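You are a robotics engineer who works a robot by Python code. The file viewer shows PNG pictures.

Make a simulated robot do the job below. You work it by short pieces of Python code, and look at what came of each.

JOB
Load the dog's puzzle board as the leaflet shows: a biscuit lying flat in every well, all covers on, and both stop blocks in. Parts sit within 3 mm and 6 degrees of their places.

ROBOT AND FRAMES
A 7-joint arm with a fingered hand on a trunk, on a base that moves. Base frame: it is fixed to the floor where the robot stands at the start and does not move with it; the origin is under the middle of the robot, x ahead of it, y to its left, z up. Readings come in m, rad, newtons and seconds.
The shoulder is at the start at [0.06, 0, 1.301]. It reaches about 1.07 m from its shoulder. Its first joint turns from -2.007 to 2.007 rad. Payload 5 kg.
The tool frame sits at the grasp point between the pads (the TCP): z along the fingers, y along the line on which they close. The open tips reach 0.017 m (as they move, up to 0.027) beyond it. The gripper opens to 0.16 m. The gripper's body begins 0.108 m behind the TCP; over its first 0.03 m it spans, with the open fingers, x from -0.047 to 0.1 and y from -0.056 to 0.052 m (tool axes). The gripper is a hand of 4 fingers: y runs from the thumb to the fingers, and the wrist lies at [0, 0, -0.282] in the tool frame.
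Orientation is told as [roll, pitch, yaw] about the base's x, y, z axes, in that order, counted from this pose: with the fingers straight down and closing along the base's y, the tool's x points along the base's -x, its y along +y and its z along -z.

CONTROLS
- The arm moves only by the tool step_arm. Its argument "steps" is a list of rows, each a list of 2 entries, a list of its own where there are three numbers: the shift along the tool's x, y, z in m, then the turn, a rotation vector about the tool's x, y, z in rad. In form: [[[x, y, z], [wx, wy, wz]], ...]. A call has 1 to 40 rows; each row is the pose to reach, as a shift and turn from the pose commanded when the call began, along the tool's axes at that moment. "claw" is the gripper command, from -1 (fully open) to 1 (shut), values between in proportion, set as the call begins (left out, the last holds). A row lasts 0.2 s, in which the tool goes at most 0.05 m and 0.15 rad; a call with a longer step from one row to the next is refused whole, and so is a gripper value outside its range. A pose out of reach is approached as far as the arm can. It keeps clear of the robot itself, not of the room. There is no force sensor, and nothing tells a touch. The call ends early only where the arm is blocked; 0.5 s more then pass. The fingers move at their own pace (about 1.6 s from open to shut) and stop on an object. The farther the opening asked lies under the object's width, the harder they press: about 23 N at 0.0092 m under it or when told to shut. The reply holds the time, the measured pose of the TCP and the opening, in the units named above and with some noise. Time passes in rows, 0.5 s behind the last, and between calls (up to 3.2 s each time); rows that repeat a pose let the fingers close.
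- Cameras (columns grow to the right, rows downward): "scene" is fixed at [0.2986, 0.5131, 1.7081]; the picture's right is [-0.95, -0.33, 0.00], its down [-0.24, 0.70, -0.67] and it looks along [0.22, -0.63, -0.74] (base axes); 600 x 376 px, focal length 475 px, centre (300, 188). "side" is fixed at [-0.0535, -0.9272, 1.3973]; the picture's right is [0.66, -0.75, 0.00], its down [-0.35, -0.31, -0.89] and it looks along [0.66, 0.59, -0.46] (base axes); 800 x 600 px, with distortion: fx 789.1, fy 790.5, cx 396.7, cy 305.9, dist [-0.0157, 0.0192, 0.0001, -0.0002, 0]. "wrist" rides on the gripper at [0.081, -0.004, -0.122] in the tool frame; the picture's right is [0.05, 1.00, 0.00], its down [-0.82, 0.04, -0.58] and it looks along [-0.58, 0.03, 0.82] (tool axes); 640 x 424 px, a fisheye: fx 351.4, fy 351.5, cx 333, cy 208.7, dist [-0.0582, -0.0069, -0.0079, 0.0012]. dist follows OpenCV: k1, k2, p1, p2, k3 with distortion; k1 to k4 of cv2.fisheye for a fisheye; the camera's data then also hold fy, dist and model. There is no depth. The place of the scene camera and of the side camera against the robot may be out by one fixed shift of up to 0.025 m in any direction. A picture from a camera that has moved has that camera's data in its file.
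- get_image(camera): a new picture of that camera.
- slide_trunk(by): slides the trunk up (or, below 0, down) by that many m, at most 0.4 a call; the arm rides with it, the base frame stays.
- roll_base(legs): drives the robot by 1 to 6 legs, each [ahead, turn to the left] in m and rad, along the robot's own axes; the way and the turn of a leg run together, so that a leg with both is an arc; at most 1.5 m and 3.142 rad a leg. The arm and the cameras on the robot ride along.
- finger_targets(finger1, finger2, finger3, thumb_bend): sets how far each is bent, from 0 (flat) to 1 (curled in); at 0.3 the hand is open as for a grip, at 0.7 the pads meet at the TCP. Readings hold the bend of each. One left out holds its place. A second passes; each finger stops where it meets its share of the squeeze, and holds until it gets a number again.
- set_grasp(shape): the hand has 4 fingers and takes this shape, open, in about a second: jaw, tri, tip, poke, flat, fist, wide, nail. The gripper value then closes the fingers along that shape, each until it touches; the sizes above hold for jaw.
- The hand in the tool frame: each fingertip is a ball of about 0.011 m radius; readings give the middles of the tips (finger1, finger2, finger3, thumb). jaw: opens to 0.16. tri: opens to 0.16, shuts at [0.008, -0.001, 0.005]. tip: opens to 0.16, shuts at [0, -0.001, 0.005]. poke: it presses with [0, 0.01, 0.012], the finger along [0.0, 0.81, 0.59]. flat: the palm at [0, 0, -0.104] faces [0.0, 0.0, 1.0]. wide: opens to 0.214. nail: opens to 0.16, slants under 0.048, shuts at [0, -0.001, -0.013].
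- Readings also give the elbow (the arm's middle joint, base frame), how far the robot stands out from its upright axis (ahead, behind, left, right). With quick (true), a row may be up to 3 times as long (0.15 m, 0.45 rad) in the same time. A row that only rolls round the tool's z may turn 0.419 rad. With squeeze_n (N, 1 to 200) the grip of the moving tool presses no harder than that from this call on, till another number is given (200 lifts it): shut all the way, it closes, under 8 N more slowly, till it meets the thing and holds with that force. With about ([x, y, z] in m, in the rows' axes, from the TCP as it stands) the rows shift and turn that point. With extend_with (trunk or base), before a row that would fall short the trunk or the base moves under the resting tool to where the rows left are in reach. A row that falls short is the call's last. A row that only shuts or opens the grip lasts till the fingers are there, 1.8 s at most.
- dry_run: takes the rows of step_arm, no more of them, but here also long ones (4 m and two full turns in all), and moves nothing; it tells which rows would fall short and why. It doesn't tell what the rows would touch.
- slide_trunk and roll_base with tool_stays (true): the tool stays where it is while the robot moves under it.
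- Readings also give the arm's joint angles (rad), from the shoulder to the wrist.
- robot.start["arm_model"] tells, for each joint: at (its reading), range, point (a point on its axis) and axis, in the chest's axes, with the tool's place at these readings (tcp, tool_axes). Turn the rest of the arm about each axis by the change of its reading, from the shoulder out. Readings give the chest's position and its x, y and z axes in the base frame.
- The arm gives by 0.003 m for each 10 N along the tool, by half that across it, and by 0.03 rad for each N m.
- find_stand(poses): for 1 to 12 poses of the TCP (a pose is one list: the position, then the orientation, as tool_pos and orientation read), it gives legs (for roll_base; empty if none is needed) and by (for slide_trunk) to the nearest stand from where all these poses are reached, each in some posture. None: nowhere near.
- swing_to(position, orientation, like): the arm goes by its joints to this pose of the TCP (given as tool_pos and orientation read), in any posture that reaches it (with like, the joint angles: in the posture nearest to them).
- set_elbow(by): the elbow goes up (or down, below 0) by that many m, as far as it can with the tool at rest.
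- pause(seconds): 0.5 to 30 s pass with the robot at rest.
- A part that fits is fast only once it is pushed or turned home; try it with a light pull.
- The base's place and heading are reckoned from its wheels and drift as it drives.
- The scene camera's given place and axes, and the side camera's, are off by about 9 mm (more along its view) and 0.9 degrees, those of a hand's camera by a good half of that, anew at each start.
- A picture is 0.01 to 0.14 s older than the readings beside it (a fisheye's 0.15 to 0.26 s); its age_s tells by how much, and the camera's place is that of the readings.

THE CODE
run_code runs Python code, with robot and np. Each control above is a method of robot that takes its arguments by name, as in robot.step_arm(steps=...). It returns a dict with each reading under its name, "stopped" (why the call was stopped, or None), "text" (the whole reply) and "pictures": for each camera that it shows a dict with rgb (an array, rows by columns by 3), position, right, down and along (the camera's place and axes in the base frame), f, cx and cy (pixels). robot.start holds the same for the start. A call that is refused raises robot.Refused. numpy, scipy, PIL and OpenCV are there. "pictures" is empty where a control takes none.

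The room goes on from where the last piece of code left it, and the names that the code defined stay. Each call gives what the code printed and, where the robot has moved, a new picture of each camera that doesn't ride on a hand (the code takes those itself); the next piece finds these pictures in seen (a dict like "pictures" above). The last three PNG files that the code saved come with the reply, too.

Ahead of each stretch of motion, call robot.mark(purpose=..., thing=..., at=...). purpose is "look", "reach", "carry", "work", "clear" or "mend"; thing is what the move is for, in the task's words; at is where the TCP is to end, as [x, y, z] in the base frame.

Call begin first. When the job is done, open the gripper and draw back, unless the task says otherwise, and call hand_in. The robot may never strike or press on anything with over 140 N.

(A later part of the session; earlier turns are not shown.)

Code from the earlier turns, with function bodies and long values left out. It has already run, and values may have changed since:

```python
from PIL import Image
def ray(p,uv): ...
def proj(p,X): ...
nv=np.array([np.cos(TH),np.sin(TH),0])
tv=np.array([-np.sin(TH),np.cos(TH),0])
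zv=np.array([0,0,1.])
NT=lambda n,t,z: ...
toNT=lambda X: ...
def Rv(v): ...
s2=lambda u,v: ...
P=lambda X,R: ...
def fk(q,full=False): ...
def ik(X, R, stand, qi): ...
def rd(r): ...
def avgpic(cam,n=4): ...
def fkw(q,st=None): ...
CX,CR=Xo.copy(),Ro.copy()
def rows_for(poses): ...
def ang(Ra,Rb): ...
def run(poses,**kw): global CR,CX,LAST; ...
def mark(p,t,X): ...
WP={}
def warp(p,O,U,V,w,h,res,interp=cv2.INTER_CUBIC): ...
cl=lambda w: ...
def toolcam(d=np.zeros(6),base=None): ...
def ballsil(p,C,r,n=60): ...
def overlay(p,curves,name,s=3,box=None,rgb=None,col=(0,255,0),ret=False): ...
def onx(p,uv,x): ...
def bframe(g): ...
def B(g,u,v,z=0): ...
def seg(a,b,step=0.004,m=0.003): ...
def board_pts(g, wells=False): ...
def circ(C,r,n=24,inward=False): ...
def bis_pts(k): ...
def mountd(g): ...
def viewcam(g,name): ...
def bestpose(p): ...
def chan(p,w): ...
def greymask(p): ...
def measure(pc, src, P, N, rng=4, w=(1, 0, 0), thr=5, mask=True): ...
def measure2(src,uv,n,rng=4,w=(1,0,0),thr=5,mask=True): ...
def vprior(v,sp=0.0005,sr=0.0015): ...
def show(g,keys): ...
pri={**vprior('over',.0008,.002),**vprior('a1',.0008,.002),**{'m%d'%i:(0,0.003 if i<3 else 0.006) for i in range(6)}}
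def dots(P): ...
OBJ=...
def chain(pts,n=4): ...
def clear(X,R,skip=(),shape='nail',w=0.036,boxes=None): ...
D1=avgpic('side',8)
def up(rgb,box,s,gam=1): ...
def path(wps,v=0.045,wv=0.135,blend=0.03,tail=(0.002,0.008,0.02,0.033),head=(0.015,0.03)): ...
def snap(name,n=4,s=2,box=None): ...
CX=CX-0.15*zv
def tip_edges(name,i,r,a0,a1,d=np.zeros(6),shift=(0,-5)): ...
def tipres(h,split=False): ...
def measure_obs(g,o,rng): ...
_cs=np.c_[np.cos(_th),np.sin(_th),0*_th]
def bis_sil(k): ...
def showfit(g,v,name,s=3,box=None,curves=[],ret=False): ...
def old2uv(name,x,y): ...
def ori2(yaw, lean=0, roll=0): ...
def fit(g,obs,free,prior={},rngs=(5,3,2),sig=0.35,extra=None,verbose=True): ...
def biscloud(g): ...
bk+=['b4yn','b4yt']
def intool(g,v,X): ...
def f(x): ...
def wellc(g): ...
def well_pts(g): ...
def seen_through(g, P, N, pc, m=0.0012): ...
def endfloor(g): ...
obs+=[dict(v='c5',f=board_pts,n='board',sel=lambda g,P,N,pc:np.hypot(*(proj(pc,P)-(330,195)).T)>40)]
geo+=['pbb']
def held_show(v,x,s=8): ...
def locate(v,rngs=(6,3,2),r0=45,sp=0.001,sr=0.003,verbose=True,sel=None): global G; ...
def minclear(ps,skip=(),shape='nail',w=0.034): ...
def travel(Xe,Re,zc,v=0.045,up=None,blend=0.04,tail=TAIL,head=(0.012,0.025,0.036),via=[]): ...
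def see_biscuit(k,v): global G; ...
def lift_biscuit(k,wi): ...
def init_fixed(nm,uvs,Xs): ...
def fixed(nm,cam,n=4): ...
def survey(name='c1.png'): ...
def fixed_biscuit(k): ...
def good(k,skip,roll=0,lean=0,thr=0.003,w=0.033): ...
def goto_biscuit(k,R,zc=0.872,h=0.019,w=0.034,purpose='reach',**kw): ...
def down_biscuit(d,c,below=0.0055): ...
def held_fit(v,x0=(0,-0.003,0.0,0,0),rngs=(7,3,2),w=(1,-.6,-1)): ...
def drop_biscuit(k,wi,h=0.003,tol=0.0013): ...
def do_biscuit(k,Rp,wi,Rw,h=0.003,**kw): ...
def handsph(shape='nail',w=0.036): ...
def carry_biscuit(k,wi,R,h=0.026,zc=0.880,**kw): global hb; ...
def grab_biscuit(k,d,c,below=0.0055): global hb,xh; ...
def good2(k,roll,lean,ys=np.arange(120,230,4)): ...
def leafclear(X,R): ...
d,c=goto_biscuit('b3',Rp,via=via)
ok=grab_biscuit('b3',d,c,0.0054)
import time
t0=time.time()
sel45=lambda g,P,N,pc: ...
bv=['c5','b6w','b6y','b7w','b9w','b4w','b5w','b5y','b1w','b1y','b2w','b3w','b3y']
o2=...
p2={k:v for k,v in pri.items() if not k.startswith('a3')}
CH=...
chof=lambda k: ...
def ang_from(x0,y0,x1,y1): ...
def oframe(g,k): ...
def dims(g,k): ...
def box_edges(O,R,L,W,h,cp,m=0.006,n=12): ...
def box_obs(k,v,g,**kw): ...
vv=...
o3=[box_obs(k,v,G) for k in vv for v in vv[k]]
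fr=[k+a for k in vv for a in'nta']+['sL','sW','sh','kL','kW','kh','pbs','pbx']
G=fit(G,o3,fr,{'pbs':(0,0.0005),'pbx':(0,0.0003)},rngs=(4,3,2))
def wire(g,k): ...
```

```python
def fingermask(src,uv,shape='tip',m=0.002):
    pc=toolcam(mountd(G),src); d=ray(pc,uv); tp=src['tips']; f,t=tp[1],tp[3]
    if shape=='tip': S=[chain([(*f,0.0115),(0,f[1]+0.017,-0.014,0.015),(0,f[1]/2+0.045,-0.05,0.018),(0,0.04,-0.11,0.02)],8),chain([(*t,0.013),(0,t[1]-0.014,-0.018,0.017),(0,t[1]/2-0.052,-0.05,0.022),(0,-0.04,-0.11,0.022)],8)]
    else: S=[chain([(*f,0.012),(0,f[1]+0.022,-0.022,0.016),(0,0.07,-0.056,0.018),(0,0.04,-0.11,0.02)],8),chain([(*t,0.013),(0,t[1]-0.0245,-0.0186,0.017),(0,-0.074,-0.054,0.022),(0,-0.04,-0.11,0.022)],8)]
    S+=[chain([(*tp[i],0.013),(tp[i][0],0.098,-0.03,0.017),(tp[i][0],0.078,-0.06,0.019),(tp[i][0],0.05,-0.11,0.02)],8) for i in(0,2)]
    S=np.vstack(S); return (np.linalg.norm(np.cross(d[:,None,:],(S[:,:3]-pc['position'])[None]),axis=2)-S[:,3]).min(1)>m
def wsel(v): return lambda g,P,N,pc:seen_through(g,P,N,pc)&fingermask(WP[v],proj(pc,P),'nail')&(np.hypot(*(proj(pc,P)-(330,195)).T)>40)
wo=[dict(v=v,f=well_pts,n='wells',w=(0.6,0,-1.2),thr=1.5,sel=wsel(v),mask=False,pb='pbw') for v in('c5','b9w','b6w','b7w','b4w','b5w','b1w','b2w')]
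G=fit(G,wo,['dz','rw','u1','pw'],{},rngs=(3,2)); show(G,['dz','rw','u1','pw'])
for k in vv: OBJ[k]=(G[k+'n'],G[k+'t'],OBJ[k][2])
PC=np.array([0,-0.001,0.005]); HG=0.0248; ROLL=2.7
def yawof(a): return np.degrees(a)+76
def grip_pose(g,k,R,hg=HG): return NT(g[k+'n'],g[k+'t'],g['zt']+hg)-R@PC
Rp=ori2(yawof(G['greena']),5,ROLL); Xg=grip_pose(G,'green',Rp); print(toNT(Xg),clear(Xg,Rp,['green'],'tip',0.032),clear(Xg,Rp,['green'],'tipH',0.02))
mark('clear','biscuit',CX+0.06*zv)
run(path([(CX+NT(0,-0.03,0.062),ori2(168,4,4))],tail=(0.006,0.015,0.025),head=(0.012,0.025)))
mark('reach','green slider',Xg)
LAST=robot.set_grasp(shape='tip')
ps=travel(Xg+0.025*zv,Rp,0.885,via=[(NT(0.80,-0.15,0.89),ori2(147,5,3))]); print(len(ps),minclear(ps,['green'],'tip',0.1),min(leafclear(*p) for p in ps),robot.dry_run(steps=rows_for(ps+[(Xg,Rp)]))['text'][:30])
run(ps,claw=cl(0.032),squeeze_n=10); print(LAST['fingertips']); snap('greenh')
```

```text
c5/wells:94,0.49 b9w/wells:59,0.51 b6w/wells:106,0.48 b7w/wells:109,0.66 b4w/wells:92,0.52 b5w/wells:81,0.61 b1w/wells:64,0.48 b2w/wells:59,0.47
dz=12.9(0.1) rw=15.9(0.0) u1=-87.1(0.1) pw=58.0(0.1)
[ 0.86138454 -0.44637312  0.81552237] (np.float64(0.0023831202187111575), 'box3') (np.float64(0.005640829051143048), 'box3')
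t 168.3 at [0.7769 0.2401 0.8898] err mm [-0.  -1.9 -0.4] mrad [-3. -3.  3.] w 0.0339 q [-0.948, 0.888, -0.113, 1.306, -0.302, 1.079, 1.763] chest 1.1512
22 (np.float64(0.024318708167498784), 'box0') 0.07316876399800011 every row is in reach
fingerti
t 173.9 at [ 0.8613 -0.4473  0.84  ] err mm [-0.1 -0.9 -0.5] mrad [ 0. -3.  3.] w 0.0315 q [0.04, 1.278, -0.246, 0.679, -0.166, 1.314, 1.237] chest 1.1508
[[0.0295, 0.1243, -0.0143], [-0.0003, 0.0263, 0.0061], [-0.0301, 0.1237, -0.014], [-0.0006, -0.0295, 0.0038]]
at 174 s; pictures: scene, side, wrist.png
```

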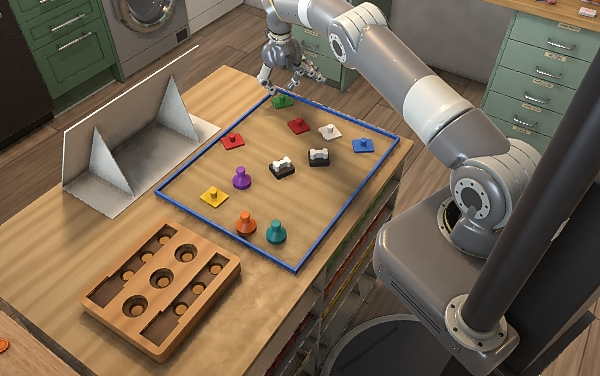

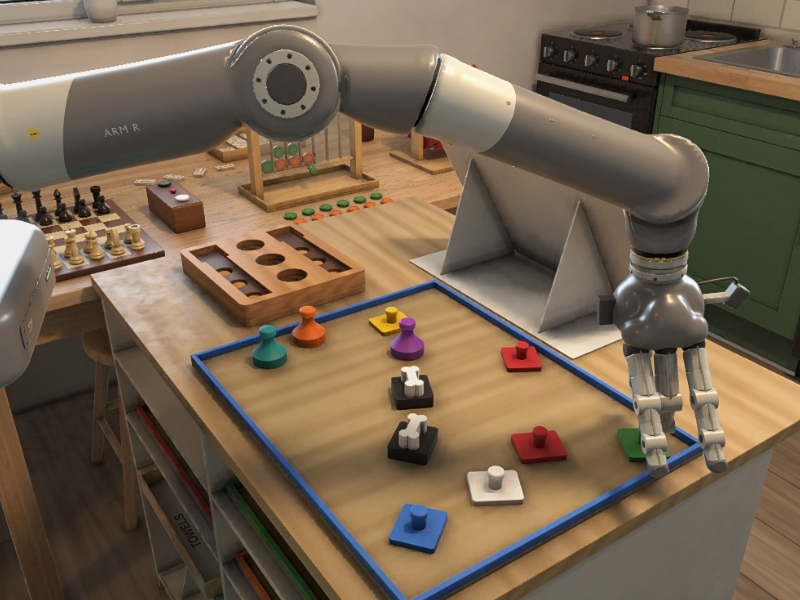

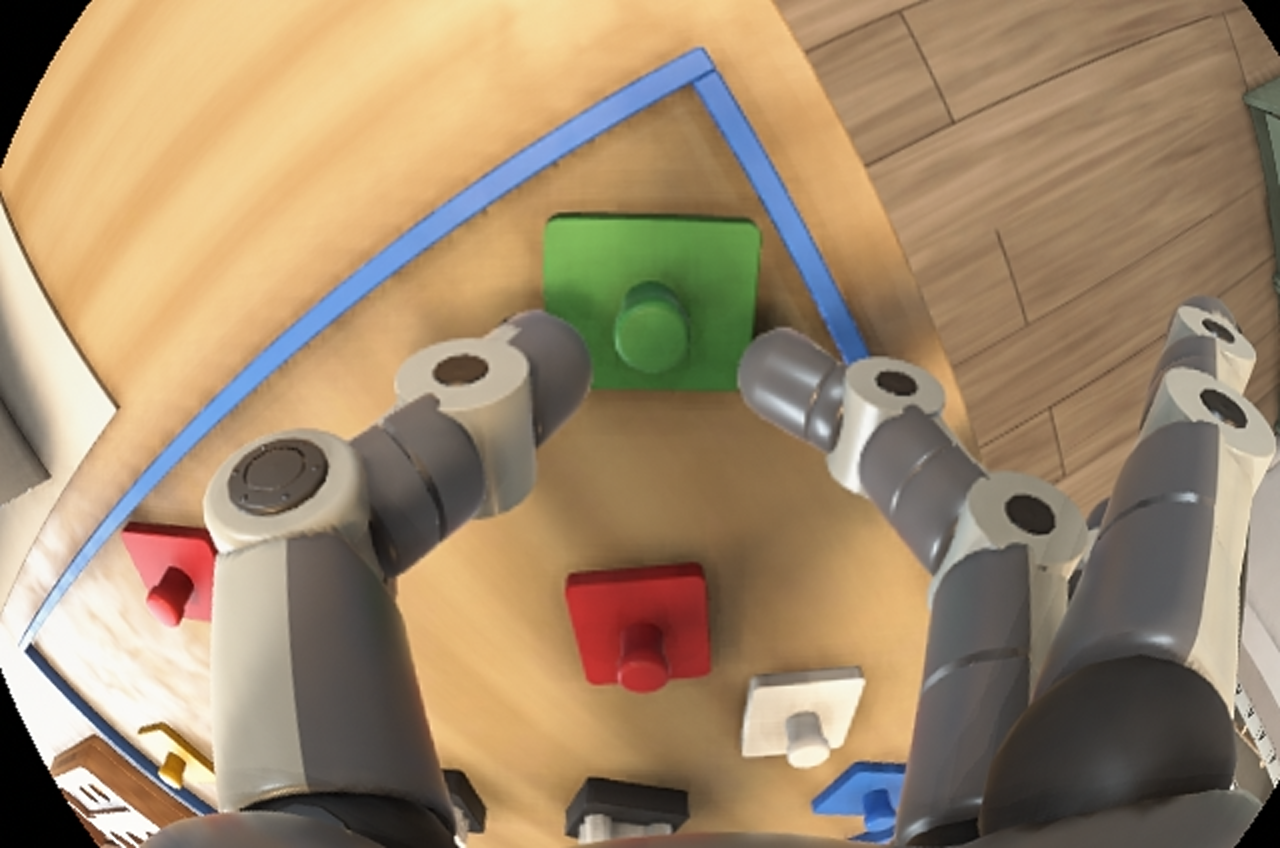

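```python
LUM={'red':(1,0,0),'green':(0,1,0),'blue':(0,0,1),'yellow':(0.5,0.5,0),'white':(0.33,0.33,0.33)}
def top_edges(O,R,L,W,h,m=0.006,n=14):
    P=[];N=[]
    for ax,sg in((0,1),(0,-1),(1,1),(1,-1)):
        half=(L/2,W/2); p=np.zeros((n,3)); p[:,ax]=sg*half[ax]; p[:,1-ax]=np.linspace(-1,1,n)*(half[1-ax]-m); p[:,2]=h
        d=np.zeros((n,3)); d[:,ax]=sg; P.append(O+p@R.T); N.append(d@R.T)
    return np.vstack(P),np.vstack(N)
def knobfree(O,R,P,pc,top,blk=False):
    ax=np.vstack([O+R@[x,y,z] for z in np.linspace(0.008 if not blk else 0.015,top,8) for x,y in(((-.016,.005),(-.016,-.005),(0,0),(.016,.005),(.016,-.005)) if blk else((0,0),))]); d=ray(pc,proj(pc,P))
    return np.linalg.norm(np.cross(d[:,None,:],(ax-pc['position'])[None]),axis=2).min(1)>(0.0115 if not blk else 0.009)
def plate_obs(k,v,frame):
    def f(g): return top_edges(*frame(g),*dims(g,k))
    def f2(g):
        O,R=frame(g); L,W,h=dims(g,k); return top_edges(O,R,L-2*g.get('sb',0),W-2*g.get('sb',0),h)
    def mk(facing):
        def sel(g,P,N,pc):
            d=pc['position']-P; c=(d*N).sum(1)/np.linalg.norm(d,axis=1)
            return ((c>0.15) if facing else (c<0.02))&knobfree(*frame(g),P,pc,g['sK'])&fingermask(WP[v],proj(pc,P))
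        return sel
    return [dict(v=v,f=f,n='sil',w=chof(k),thr=3,sel=mk(False),mask=False,pb='x'),dict(v=v,f=f2,n='far',w=LUM[k.rstrip('12')],thr=3,sel=mk(True),mask=False,pb='x')]
k='green'; fr_=lambda g:oframe(g,k); G['sb']=0.0003
g=fit(G,plate_obs(k,'greenh',fr_),[k+a for a in'nta']+['sL','sW'],{},rngs=(6,3,2)); show(g,[k+a for a in'nta']+['sL','sW']); show(G,[k+a for a in'nta'])
def knobwire(g,O,R): return [O+(_cs*r_+z*zv)@R.T for r_,z in((0.0085,g['sK']),(0.0097,g['sK']-0.0012),(0.0097,g['sK']-0.007),(0.008,g['sh']))]
Image.fromarray(np.hstack([up(WP['greenh']['rgb'],(265,95,390,205),7),showfit(g,'greenh',None,7,(265,95,390,205),wire(g,k)[:2]+knobwire(g,*oframe(g,k)),True)])).save('c1.png')
ims=[overlay(viewcam(g,v),knobwire(g,*oframe(g,kk)),None,8,tuple(np.r_[uv-32,uv+32]),ret=True) for v,kk in(('greenh','red1'),('greenh','white'),('a5','yellow')) for uv in[np.maximum(proj(viewcam(g,v),oframe(g,kk)[0]+0.018*zv)[0].astype(int),32)]]
Image.fromarray(np.hstack(ims)).save('c2.png')
```

```text
greenh/sil:27,0.15 greenh/far:14,0.19
greenn=861.8(0.1) greent=-444.8(0.1) greena=985.7(6.1) sL=57.1(0.2) sW=49.8(0.2)
greenn=862.2(0.0) greent=-446.0(0.0) greena=984.6(0.0)
at 174 s; pictures: c1.png, c2.png
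```

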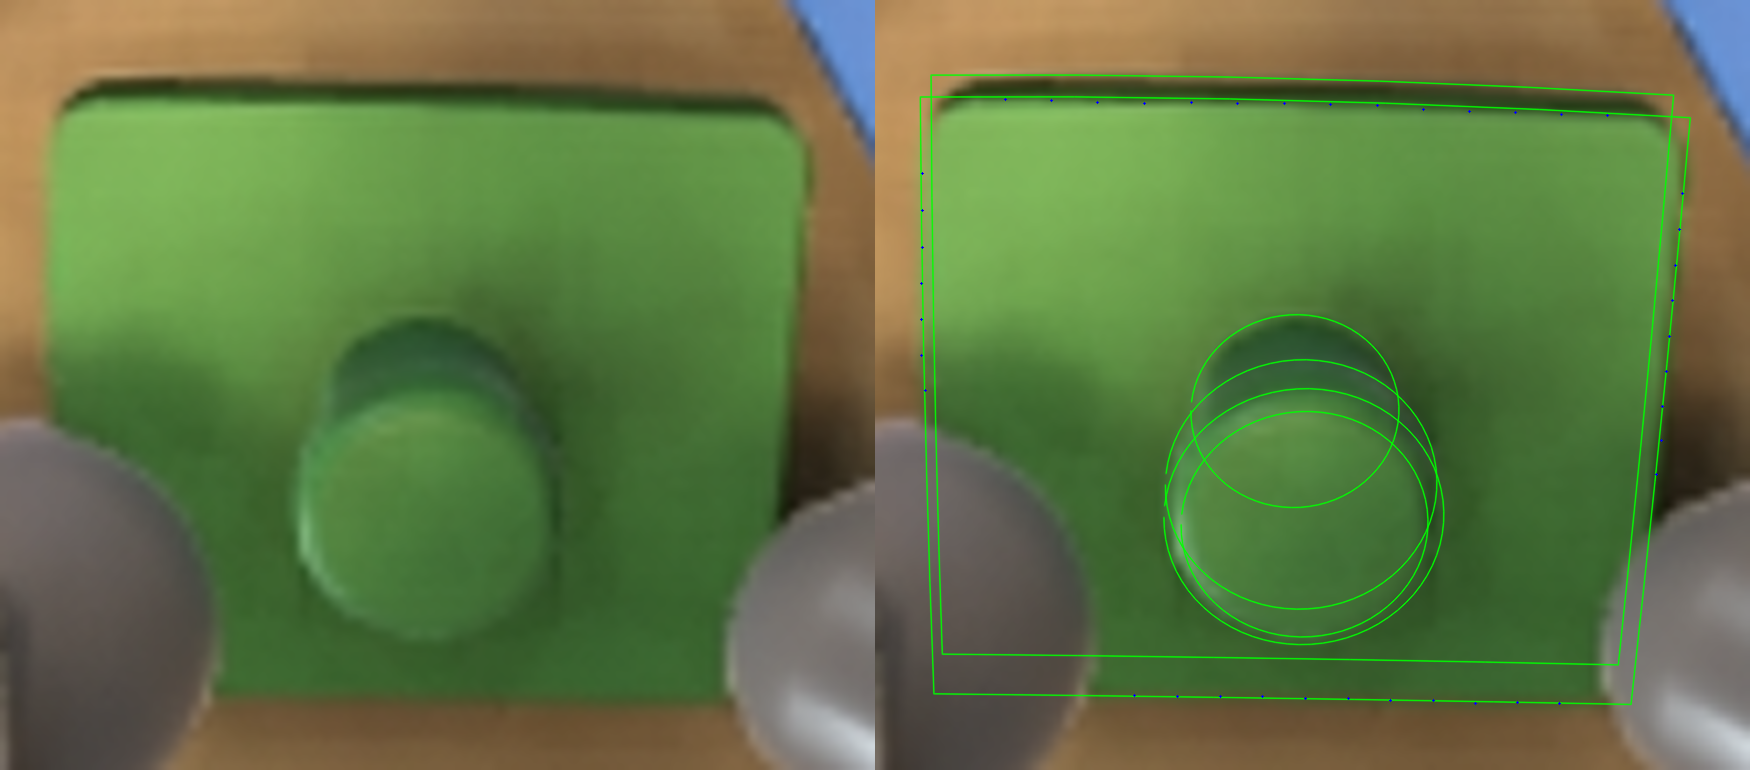

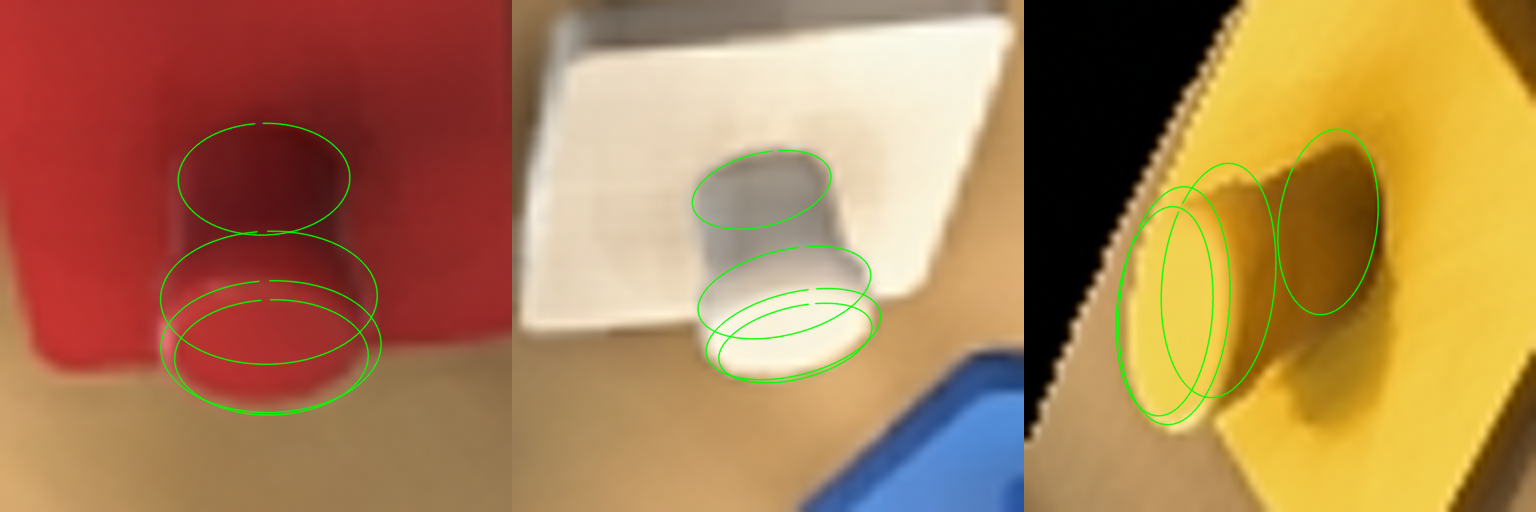

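```python
G.update(sL=0.0571,sW=0.0498,sK=0.0285,sh=0.007)
def see_slider(k,v,draw=True):
    g=fit(G,plate_obs(k,v,lambda g:oframe(g,k)),[k+a for a in'nta'],{},rngs=(7,3,2))
    print(k,'from map mm/mrad',[round(1000*(g[k+a]-G[k+a]),1) for a in'nta'])
    if draw: showfit(g,v,'c1.png',4,(200,70,470,260),wire(g,k))
    return g
def down_part(g,k,v,hg=HG,turn=True,pc_=PC):
    c=viewcam(g,v); da=g[k+'a']-G[k+'a'] if turn else 0; Rz=Rv([0,0,da]); R=Rz@CR
    Xg=CX+(NT(g[k+'n'],g[k+'t'],g['zt']+hg)-Rz@c['Rt']@pc_-c['Xt'])
    run(path([(Xg,R)],v=0.012,tail=(0.002,0.006),head=(0.007,)))
def hframe(v):
    def fr(g):
        c=viewcam(g,v); return c['Xt']+c['Rt']@np.array([g['hx'],g['hy'],g['hz']]),c['Rt']@Rv([g['hr'],g['hp'],0])@HR0@Rv([0,0,g['ha']])
    return fr
HK=['hx','hy','hz','hr','hp','ha']
def start_hold(g,k,R,hg=HG):
    global HR0
    HR0=R.T@oframe(g,k)[1]; o=PC+R.T@(-hg*zv); G.update(hx=o[0],hy=o[1],hz=o[2],hr=0.,hp=0.,ha=0.); G['hg']=hg
def hold_fit(k,v,obsf=None,name='c1.png',rngs=(6,3,2),extra_curves=[],st=0.03):
    global G
    fr=hframe(v); tp=WP[v]['tips']; mid=(tp[1]+tp[3])/2
    def ex(h):
        R=Rv([h['hr'],h['hp'],0])@HR0; p=np.array([h['hx'],h['hy'],h['hz']])+R[:,2]*G['hg']
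        return np.array([(p[0]-0)/0.0012,(p[1]-mid[1])/0.0015,(p[2]-mid[2])/0.001])
    G=fit(G,(obsf or plate_obs)(k,v,fr),HK,{'hr':(0,st),'hp':(0,st)},rngs=rngs,extra=ex,sig=0.3); show(G,HK)
    O,R=fr(G); print(' tilt deg',np.degrees(np.arcsin([R[2,0],R[2,1]])).round(1),'bottom over tray',round((O[2]-G['zt'])*1000,1),'angle',round(np.degrees(np.arctan2(R[:,0]@tv,R[:,0]@nv)),1))
    L,W,h=dims(G,k); sq=np.array([(1,1),(1,-1),(-1,-1),(-1,1),(1,1)])*[L/2,W/2]; sq=np.vstack([sq[i]+(sq[i+1]-sq[i])*s for i in range(4) for s in np.linspace(0,1,6)])
    if name: showfit(G,v,name,6,(210,85,450,250),[O+np.c_[sq,np.full(len(sq),h)]@R.T]+extra_curves)
    return O,R
g=see_slider('green','greenh',False); down_part(g,'green','greenh'); start_hold(g,'green',CR)
run([(CX,CR)],claw=1,squeeze_n=10); print(LAST['fingertips']); snap('greeng',3,0); hold_fit('green','greeng',name='c2.png')
mark('carry','green slider',B(G,0.087,G['off'],0.017)[0])
run([(CX+dz*zv,CR) for dz in(0.005,0.014,0.024,0.031,0.034)]); print(LAST['fingertips']); snap('greenl',3,0); hold_fit('green','greenl')
```

```text
greenh/sil:27,0.13 greenh/far:14,0.20
green from map mm/mrad [np.float64(-0.4), np.float64(1.2), np.float64(1.3)]
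t 175.1 at [ 0.862  -0.4446  0.8156] err mm [ 0.8 -0.2 -0.3] mrad [ 0. -3.  2.] w 0.0315 q [0.038, 1.311, -0.241, 0.677, -0.154, 1.278, 1.257] chest 1.1509
t 176.6 at [ 0.8622 -0.4445  0.8156] err mm [ 1.  -0.1 -0.3] mrad [ 0. -3.  2.] w 0.0142 q [0.038, 1.311, -0.241, 0.679, -0.154, 1.276, 1.257] chest 1.1508
[[0.0302, 0.1122, -0.0039], [-0.0001, 0.0172, 0.0061], [-0.0297, 0.1068, -0.001], [-0.0007, -0.0185, 0.0043]]
greeng/sil:13,0.11 greeng/far:14,0.19
hx=-2.2(0.2) hy=-1.8(0.2) hz=29.1(0.4) hr=-4.2(25.0) hp=-9.3(10.2) ha=5.8(10.6)
 tilt deg [-0.1  0.5] bottom over tray 0.9 angle 56.8
t 178.1 at [ 0.8616 -0.4448  0.8505] err mm [ 0.4 -0.4  0.6] mrad [ 0. -3.  2.] w 0.0141 q [0.033, 1.257, -0.25, 0.698, -0.166, 1.319, 1.237] chest 1.1508
[[0.03, 0.0953, 0.004], [-0.0001, 0.0172, 0.0061], [-0.0303, 0.1062, 0.0004], [-0.0007, -0.0185, 0.0043]]
greenl/sil:12,0.11 greenl/far:10,0.32
hx=-2.5(0.3) hy=-1.5(0.2) hz=29.8(0.4) hr=-4.1(24.9) hp=8.1(11.3) ha=-2.3(11.3)
 tilt deg [-0.1 -0.6] bottom over tray 34.5 angle 56.4
at 178 s; pictures: scene, side, c2.png, c1.png
```

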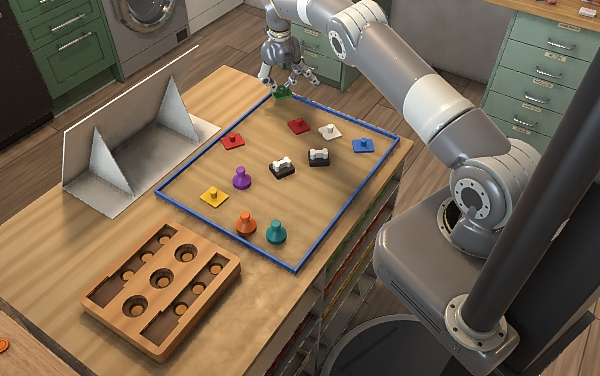

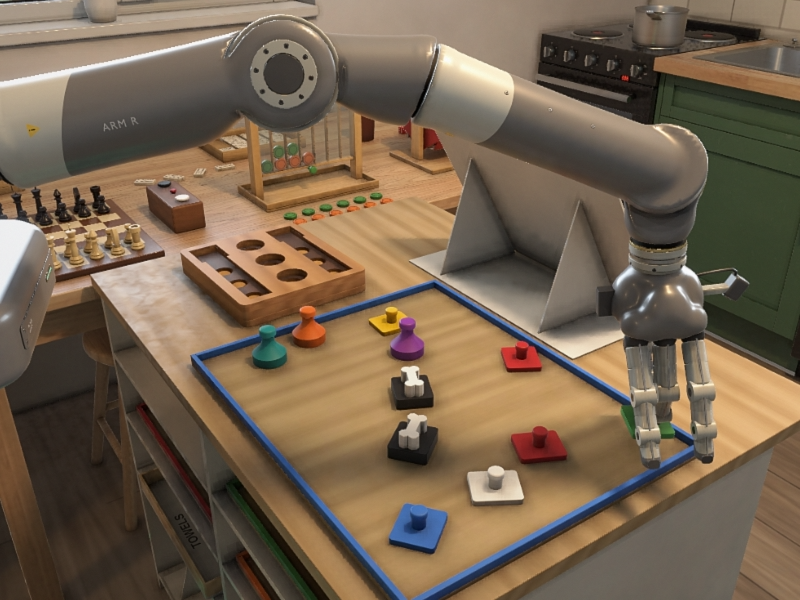

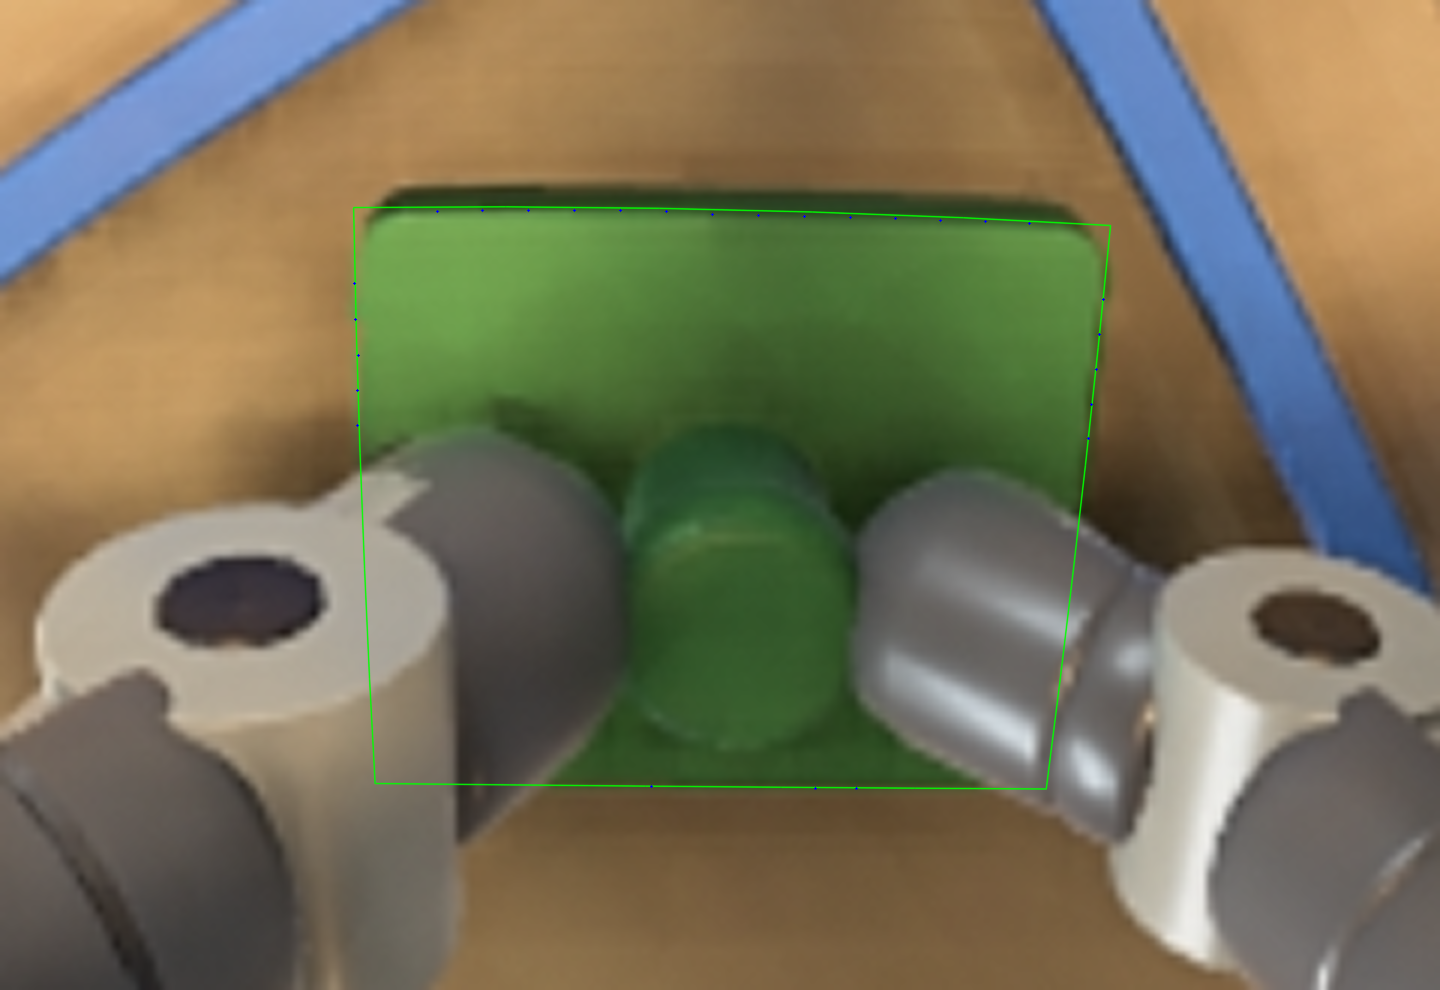

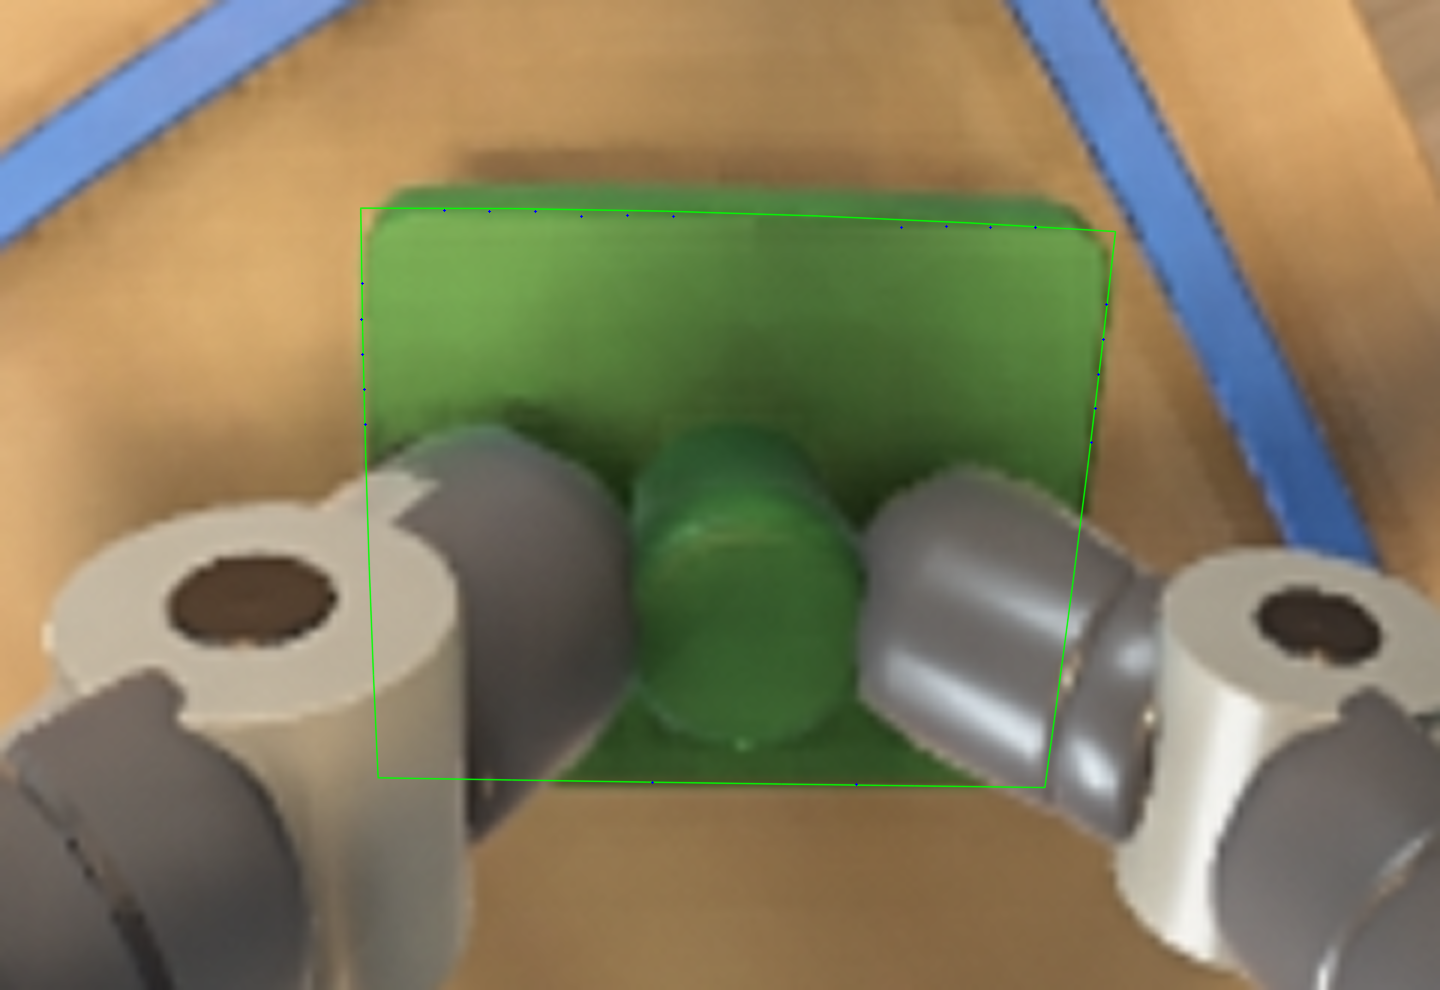

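```python
def plate_obs(k,v,frame):
    def f(g): return top_edges(*frame(g),*dims(g,k),n=24)
    def f2(g):
        O,R=frame(g); L,W,h=dims(g,k); return top_edges(O,R,L-0.0006,W-0.0006,h,n=16)
    def f3(g):
        O,R=frame(g); L,W,h=dims(g,k); return top_edges(O,R,L,W,0.0008,n=16)
    def mk(facing):
        def sel(g,P,N,pc):
            d=pc['position']-P; c=(d*N).sum(1)/np.linalg.norm(d,axis=1)
            return ((c>0.15) if facing else (c<0.02))&knobfree(*frame(g),P,pc,g['sK'])&fingermask(WP[v],proj(pc,P),m=0.001)
        return sel
    o=[dict(v=v,f=f,n='sil',w=chof(k),thr=3,sel=mk(False),mask=False,pb='x'),dict(v=v,f=f2,n='far',w=LUM[k.rstrip('12')],thr=8,sel=mk(True),mask=False,pb='x',wt=0.35)]
    if 'hx' in G and frame.__name__=='fr': o.append(dict(v=v,f=f3,n='bot',w=chof(k),thr=5,sel=mk(True),mask=False,pb='x',wt=0.35))
    return o
def held_rel(g): return np.array([g['hx'],g['hy'],g['hz']]),Rv([g['hr'],g['hp'],0])@HR0@Rv([0,0,g['ha']])
def yaw_err(Ro):
    U=bframe(G)[1]; e=np.arctan2(np.cross(Ro[:,0],U)[2],Ro[:,0]@U); return (e+np.pi/2)%np.pi-np.pi/2
def carry_part(k,thing,u,v,h=0.007,zc=0.892,turn=None,via=None,**kw):
    o,Rh=held_rel(G); e=yaw_err(CR@Rh)
    if turn is not None: e+=np.pi*round((np.radians(turn)-e)/np.pi)
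    R=Rv([0,0,e])@CR; X=B(G,u,v,h)[0]-R@o
    vias=[(p,Rv([0,0,e*s])@CR) for p,s in (via or [])]
    ps=travel(X,R,zc,v=0.043,head=(0.006,0.014,0.024,0.034),via=vias,**kw)
    print(len(ps),'rows, turn',round(np.degrees(e),1),minclear(ps[3:],[k],'tipH',0.02),'leaf',min(leafclear(*p) for p in ps),robot.dry_run(steps=rows_for(ps))['text'][:22])
    mark('carry',thing,X-(h+G['dz'])*zv); run(ps); print(LAST['fingertips']); OBJ.pop(k,None)
PLACED=[]
def board_sel(v,frame=None,k=None):
    def sel(g,P,N,pc):
        uv=proj(pc,P); ok=fingermask(WP[v],uv); d=ray(pc,uv)
        if frame:
            O,R=frame(g); L,W,h=dims(g,k) if k not in('teal','orange','purple') else(0.05,0.05,0.015)
            for z in(0,h,0.028):
                t=((O+z*R[:,2]-pc['position'])@R[:,2])/(d@R[:,2]); q=(pc['position']+d*t[:,None]-O)@R; s=1 if z<=h else 0.45
                ok&=~((np.abs(q[:,0])<L/2*s+0.003)&(np.abs(q[:,1])<W/2*s+0.003))
        Ob,U,V=bframe(g); u=(P-Ob)@U; vv_=(P-Ob)@V
        for pu,pv,ty in PLACED:
            ax=B(g,pu,pv,np.linspace(-0.003,{'s':0.016,'k':0.024,'c':0.048}[ty],6)); ok&=np.linalg.norm(np.cross(d[:,None,:],(ax-pc['position'])[None]),axis=2).min(1)>{'s':0.012,'k':0.026,'c':0.016}[ty]
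            if ty!='s': ok&=~((np.abs(u-pu)<0.034)&(np.abs(vv_-pv)<0.034))
            else: ok&=~((np.abs(u-pu)<0.030)&(np.abs(vv_-pv)<0.030))
        return ok
    return sel
def check_over(k,v,u,vv_,name='c1.png',obsf=None,rngs=(2.5,1.5),st=0.03):
    snap(v,4,0); locate(v,r0=0,sel=board_sel(v,hframe(v),k))
    O,R=hold_fit(k,v,obsf,name,rngs,dots(board_pts(G)[0]),st); Ob,U,V=bframe(G)
    e=np.array([(O-Ob)@U-u,(O-Ob)@V-vv_,O[2]-G['zb']]); ea=yaw_err(R); print(' off place u,v,z mm',(e*1000).round(2),'turn needed deg',round(np.degrees(ea),2)); return e,ea,O
carry_part('green','green slider',0.087,G['off'],via=[(NT(0.80,-0.15,0.892),0.4)])
e,ea,O=check_over('green','greenw',0.087,G['off'])
```

```text
27 rows, turn 34.6 (np.float64(0.018691310332448963), 'box4') leaf 0.07223362653412295 every row is in reach

t 183.7 at [0.7758 0.335  0.8577] err mm [-0.1  1.9 -0.2] mrad [ 2. -3. -3.] w 0.014 q [-1.059, 1.049, -0.138, 1.08, -0.272, 1.134, 1.857] chest 1.1508
[[0.03, 0.0953, 0.004], [-0.0001, 0.0172, 0.0061], [-0.0303, 0.1062, 0.0004], [-0.0007, -0.0185, 0.0043]]
greenw/board:146,0.25
greenw_0=-0.7(0.1) greenw_1=-0.1(0.2) greenw_2=-0.4(0.4) greenw_3=-0.9(2.2) greenw_4=-1.2(1.9) greenw_5=-1.8(1.4)
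greenw/sil:25,0.17 greenw/far:16,0.18 greenw/bot:16,0.21
hx=-1.5(0.2) hy=-1.2(0.2) hz=29.2(0.3) hr=0.9(21.7) hp=1.7(8.5) ha=10.6(9.6)
 tilt deg [ 0.1 -0.3] bottom over tray 41.9 angle 91.5
 off place u,v,z mm [0.69 0.21 6.66] turn needed deg -0.6
at 184 s; pictures: scene, side, c1.png
```

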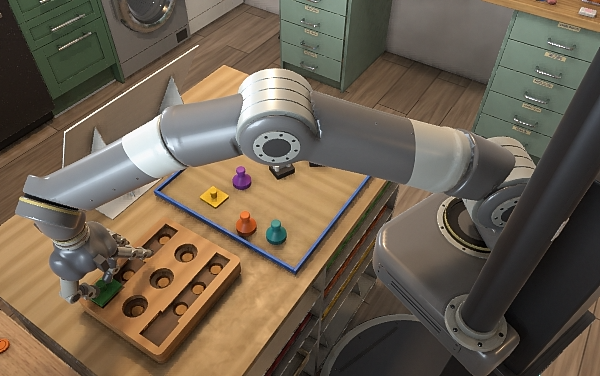

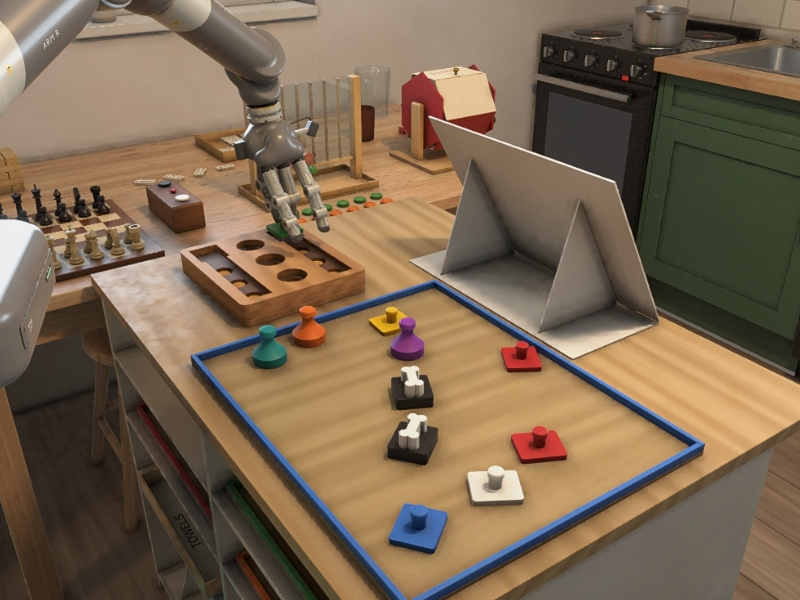

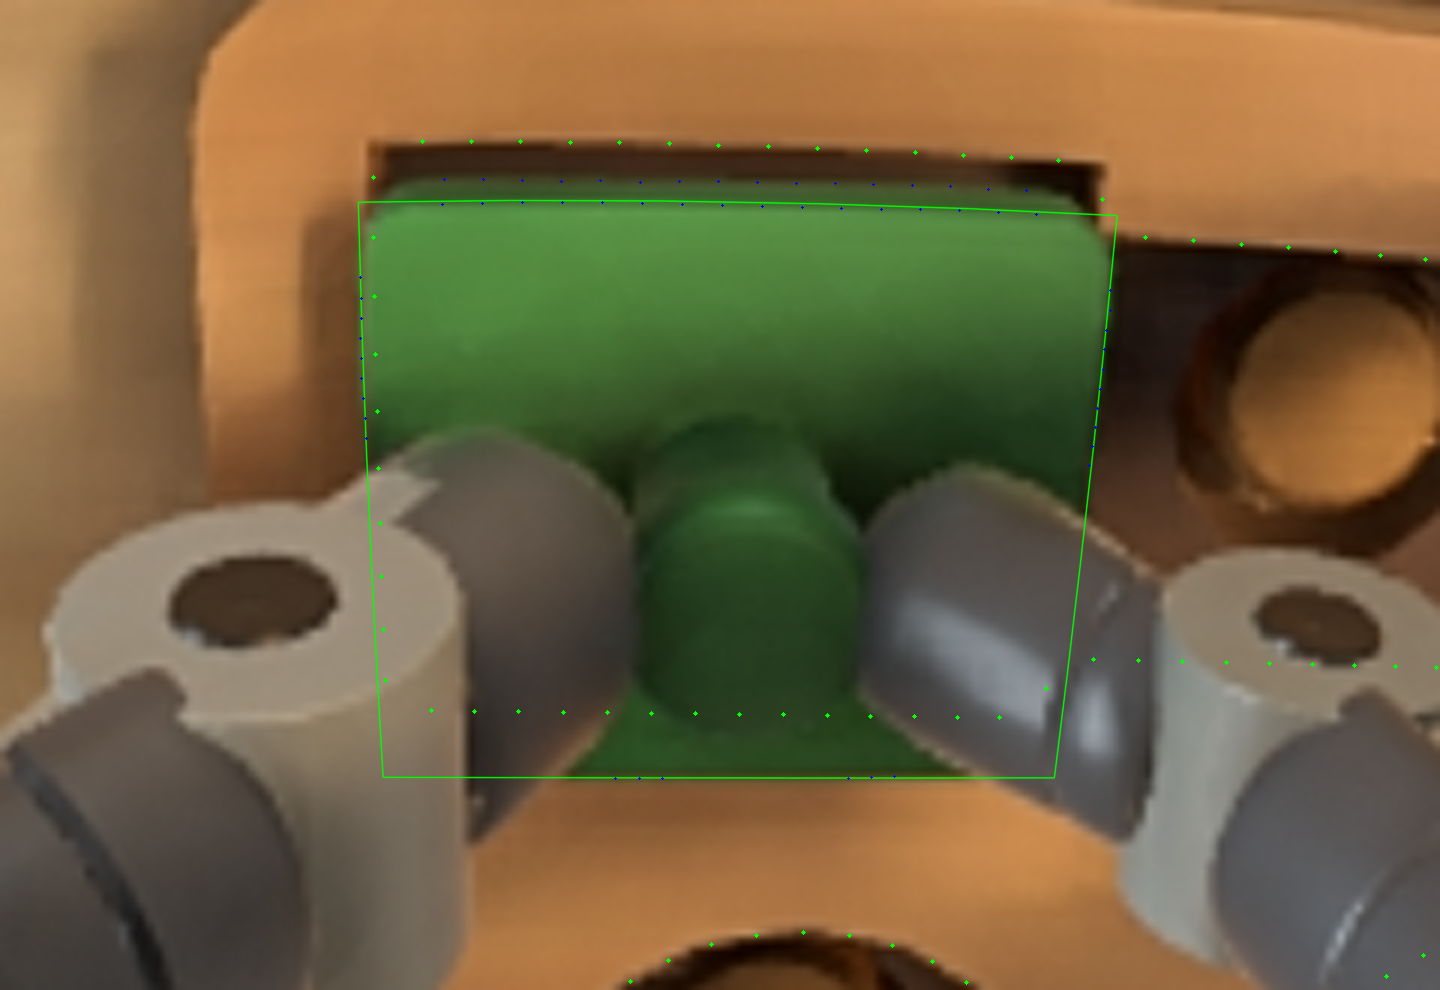

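```python
def lower_in(e,ea,O,depth,du=0.):
    Ob,U,V=bframe(G); Rz=Rv([0,0,ea]); c_=CX-O; X1=O+Rz@c_-(e[0]-du)*U-e[1]*V; R=Rz@CR; D=e[2]+depth
    zs=[0.0015,min(0.0045,e[2]-0.0015)]; z=zs[-1]
    while z<D-0.0065: z+=0.005; zs.append(z)
    zs+=[D-0.0012,D]
    run([(X1-z*zv,R) for z in zs])
lower_in(e,ea,O,G['dz']-0.0003,du=0.0002)
e,ea,O=check_over('green','greeni',0.087,G['off'])
```

```text
t 185.2 at [0.7771 0.3322 0.8394] err mm [ 1.4 -0.5  0.8] mrad [ 1. -3. -1.] w 0.0142 q [-1.058, 1.075, -0.138, 1.08, -0.26, 1.105, 1.874] chest 1.1508
greeni/board:135,0.18
greeni_0=-0.1(0.2) greeni_1=0.1(0.2) greeni_2=0.4(0.3) greeni_3=-0.2(1.9) greeni_4=-0.2(1.7) greeni_5=0.1(1.4)
greeni/sil:24,0.12
hx=-1.5(0.4) hy=-1.3(0.2) hz=29.0(0.4) hr=-4.7(21.8) hp=14.8(20.3) ha=11.2(14.1)
 tilt deg [-0.2 -1. ] bottom over tray 24.7 angle 91.1
 off place u,v,z mm [ -0.51   1.16 -10.54] turn needed deg -0.14
at 185 s; pictures: scene, side, c1.png
```

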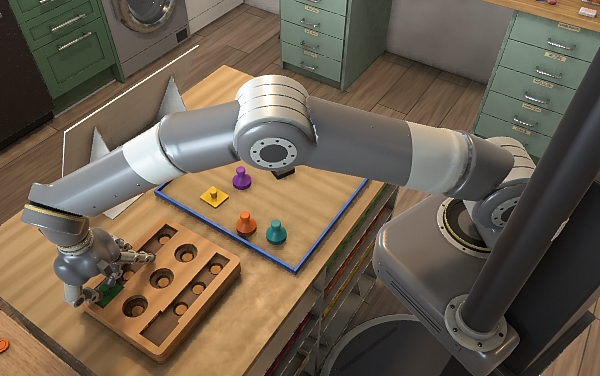

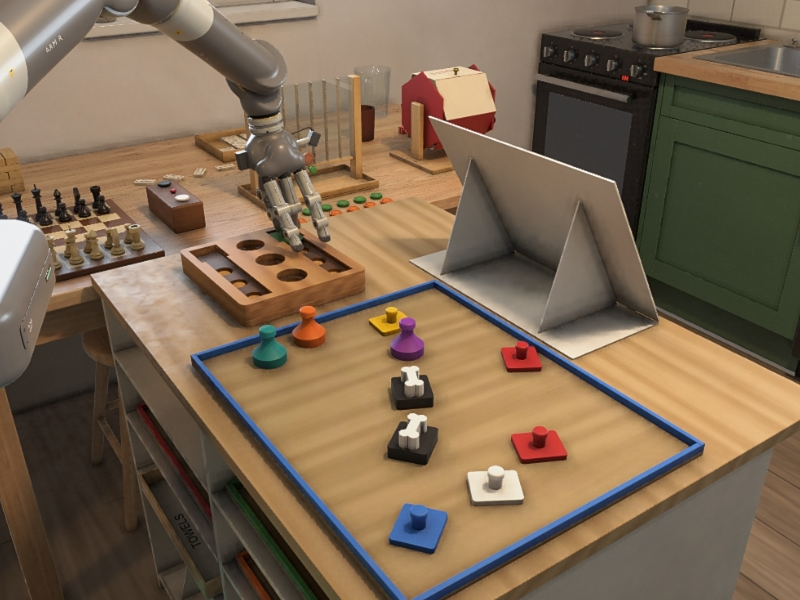

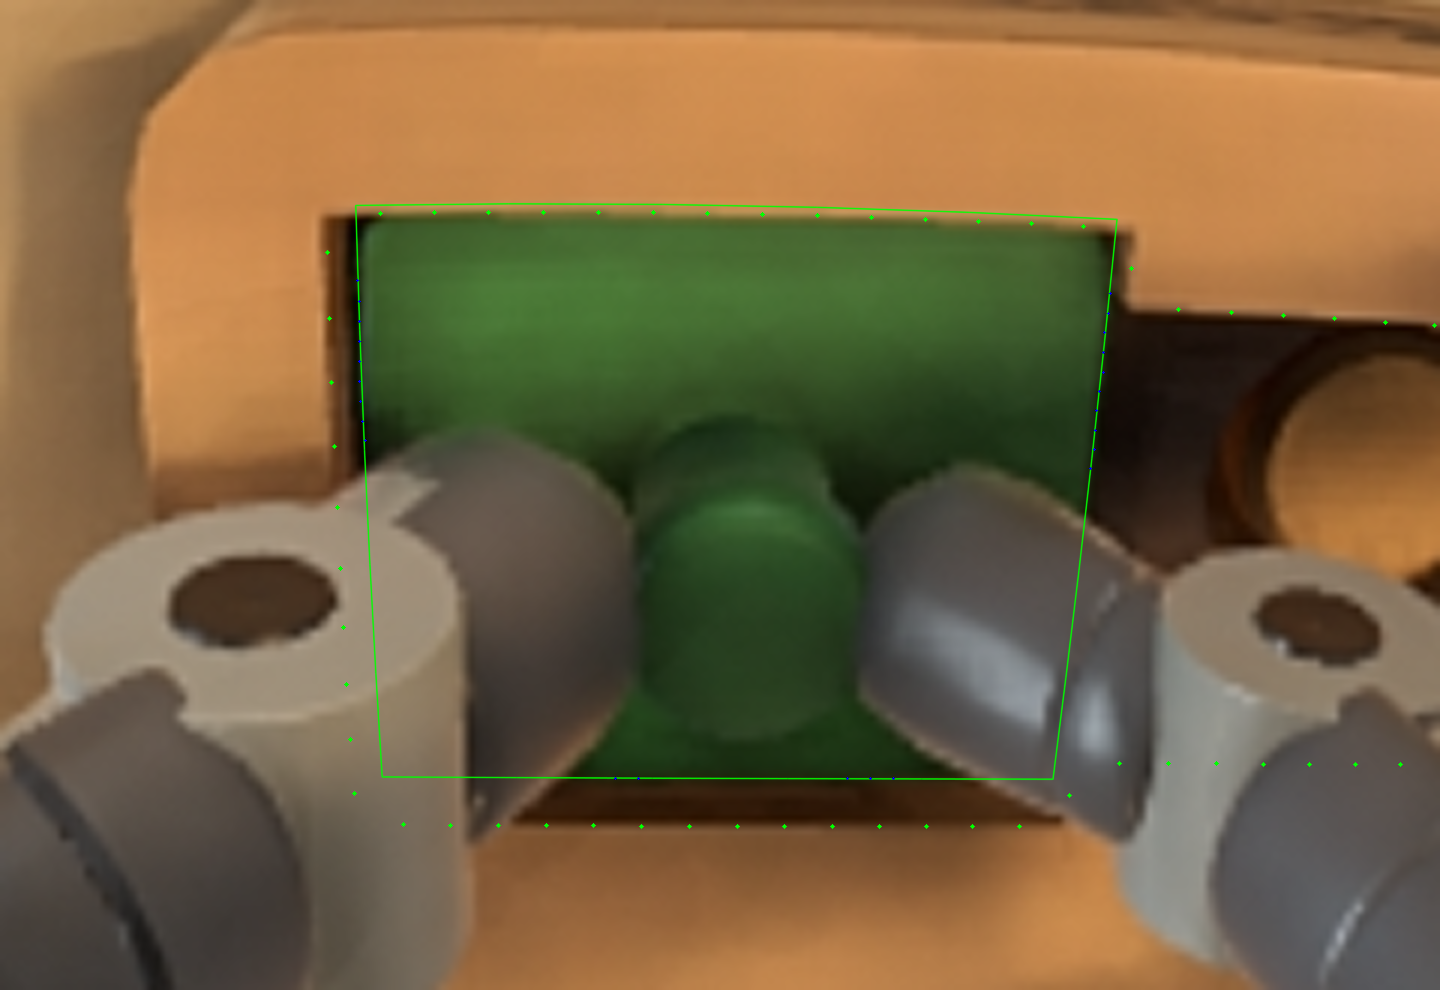

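```python
Ob,U,V=bframe(G); mark('work','green slider',CX-0.174*U)
X1=CX-0.0014*zv-0.0008*V
run([(X1,CR),(X1-0.002*U,CR),(X1-0.007*U,CR),(X1-0.013*U,CR),(X1-0.016*U,CR),(X1-0.0165*U,CR)])
e,ea,O=check_over('green','greenj',0.087-0.0165,G['off'])
```

```text
t 186.8 at [0.776  0.3173 0.8383] err mm [0.8 1.1 1.1] mrad [ 1. -5. -1.] w 0.0142 q [-1.026, 1.042, -0.105, 1.14, -0.284, 1.066, 1.887] chest 1.1501
greenj/board:154,0.24
greenj_0=0.5(0.1) greenj_1=0.4(0.2) greenj_2=-0.3(0.3) greenj_3=-0.5(1.8) greenj_4=-0.2(1.6) greenj_5=-0.1(1.2)
greenj/sil:22,0.08
hx=-1.5(0.4) hy=-1.1(0.2) hz=28.9(0.4) hr=-6.5(22.6) hp=15.2(20.7) ha=11.3(14.9)
 tilt deg [-0.3 -1.1] bottom over tray 23.2 angle 91.1
 off place u,v,z mm [  0.16   0.31 -12.05] turn needed deg -0.17
at 187 s; pictures: scene, side, c1.png
```

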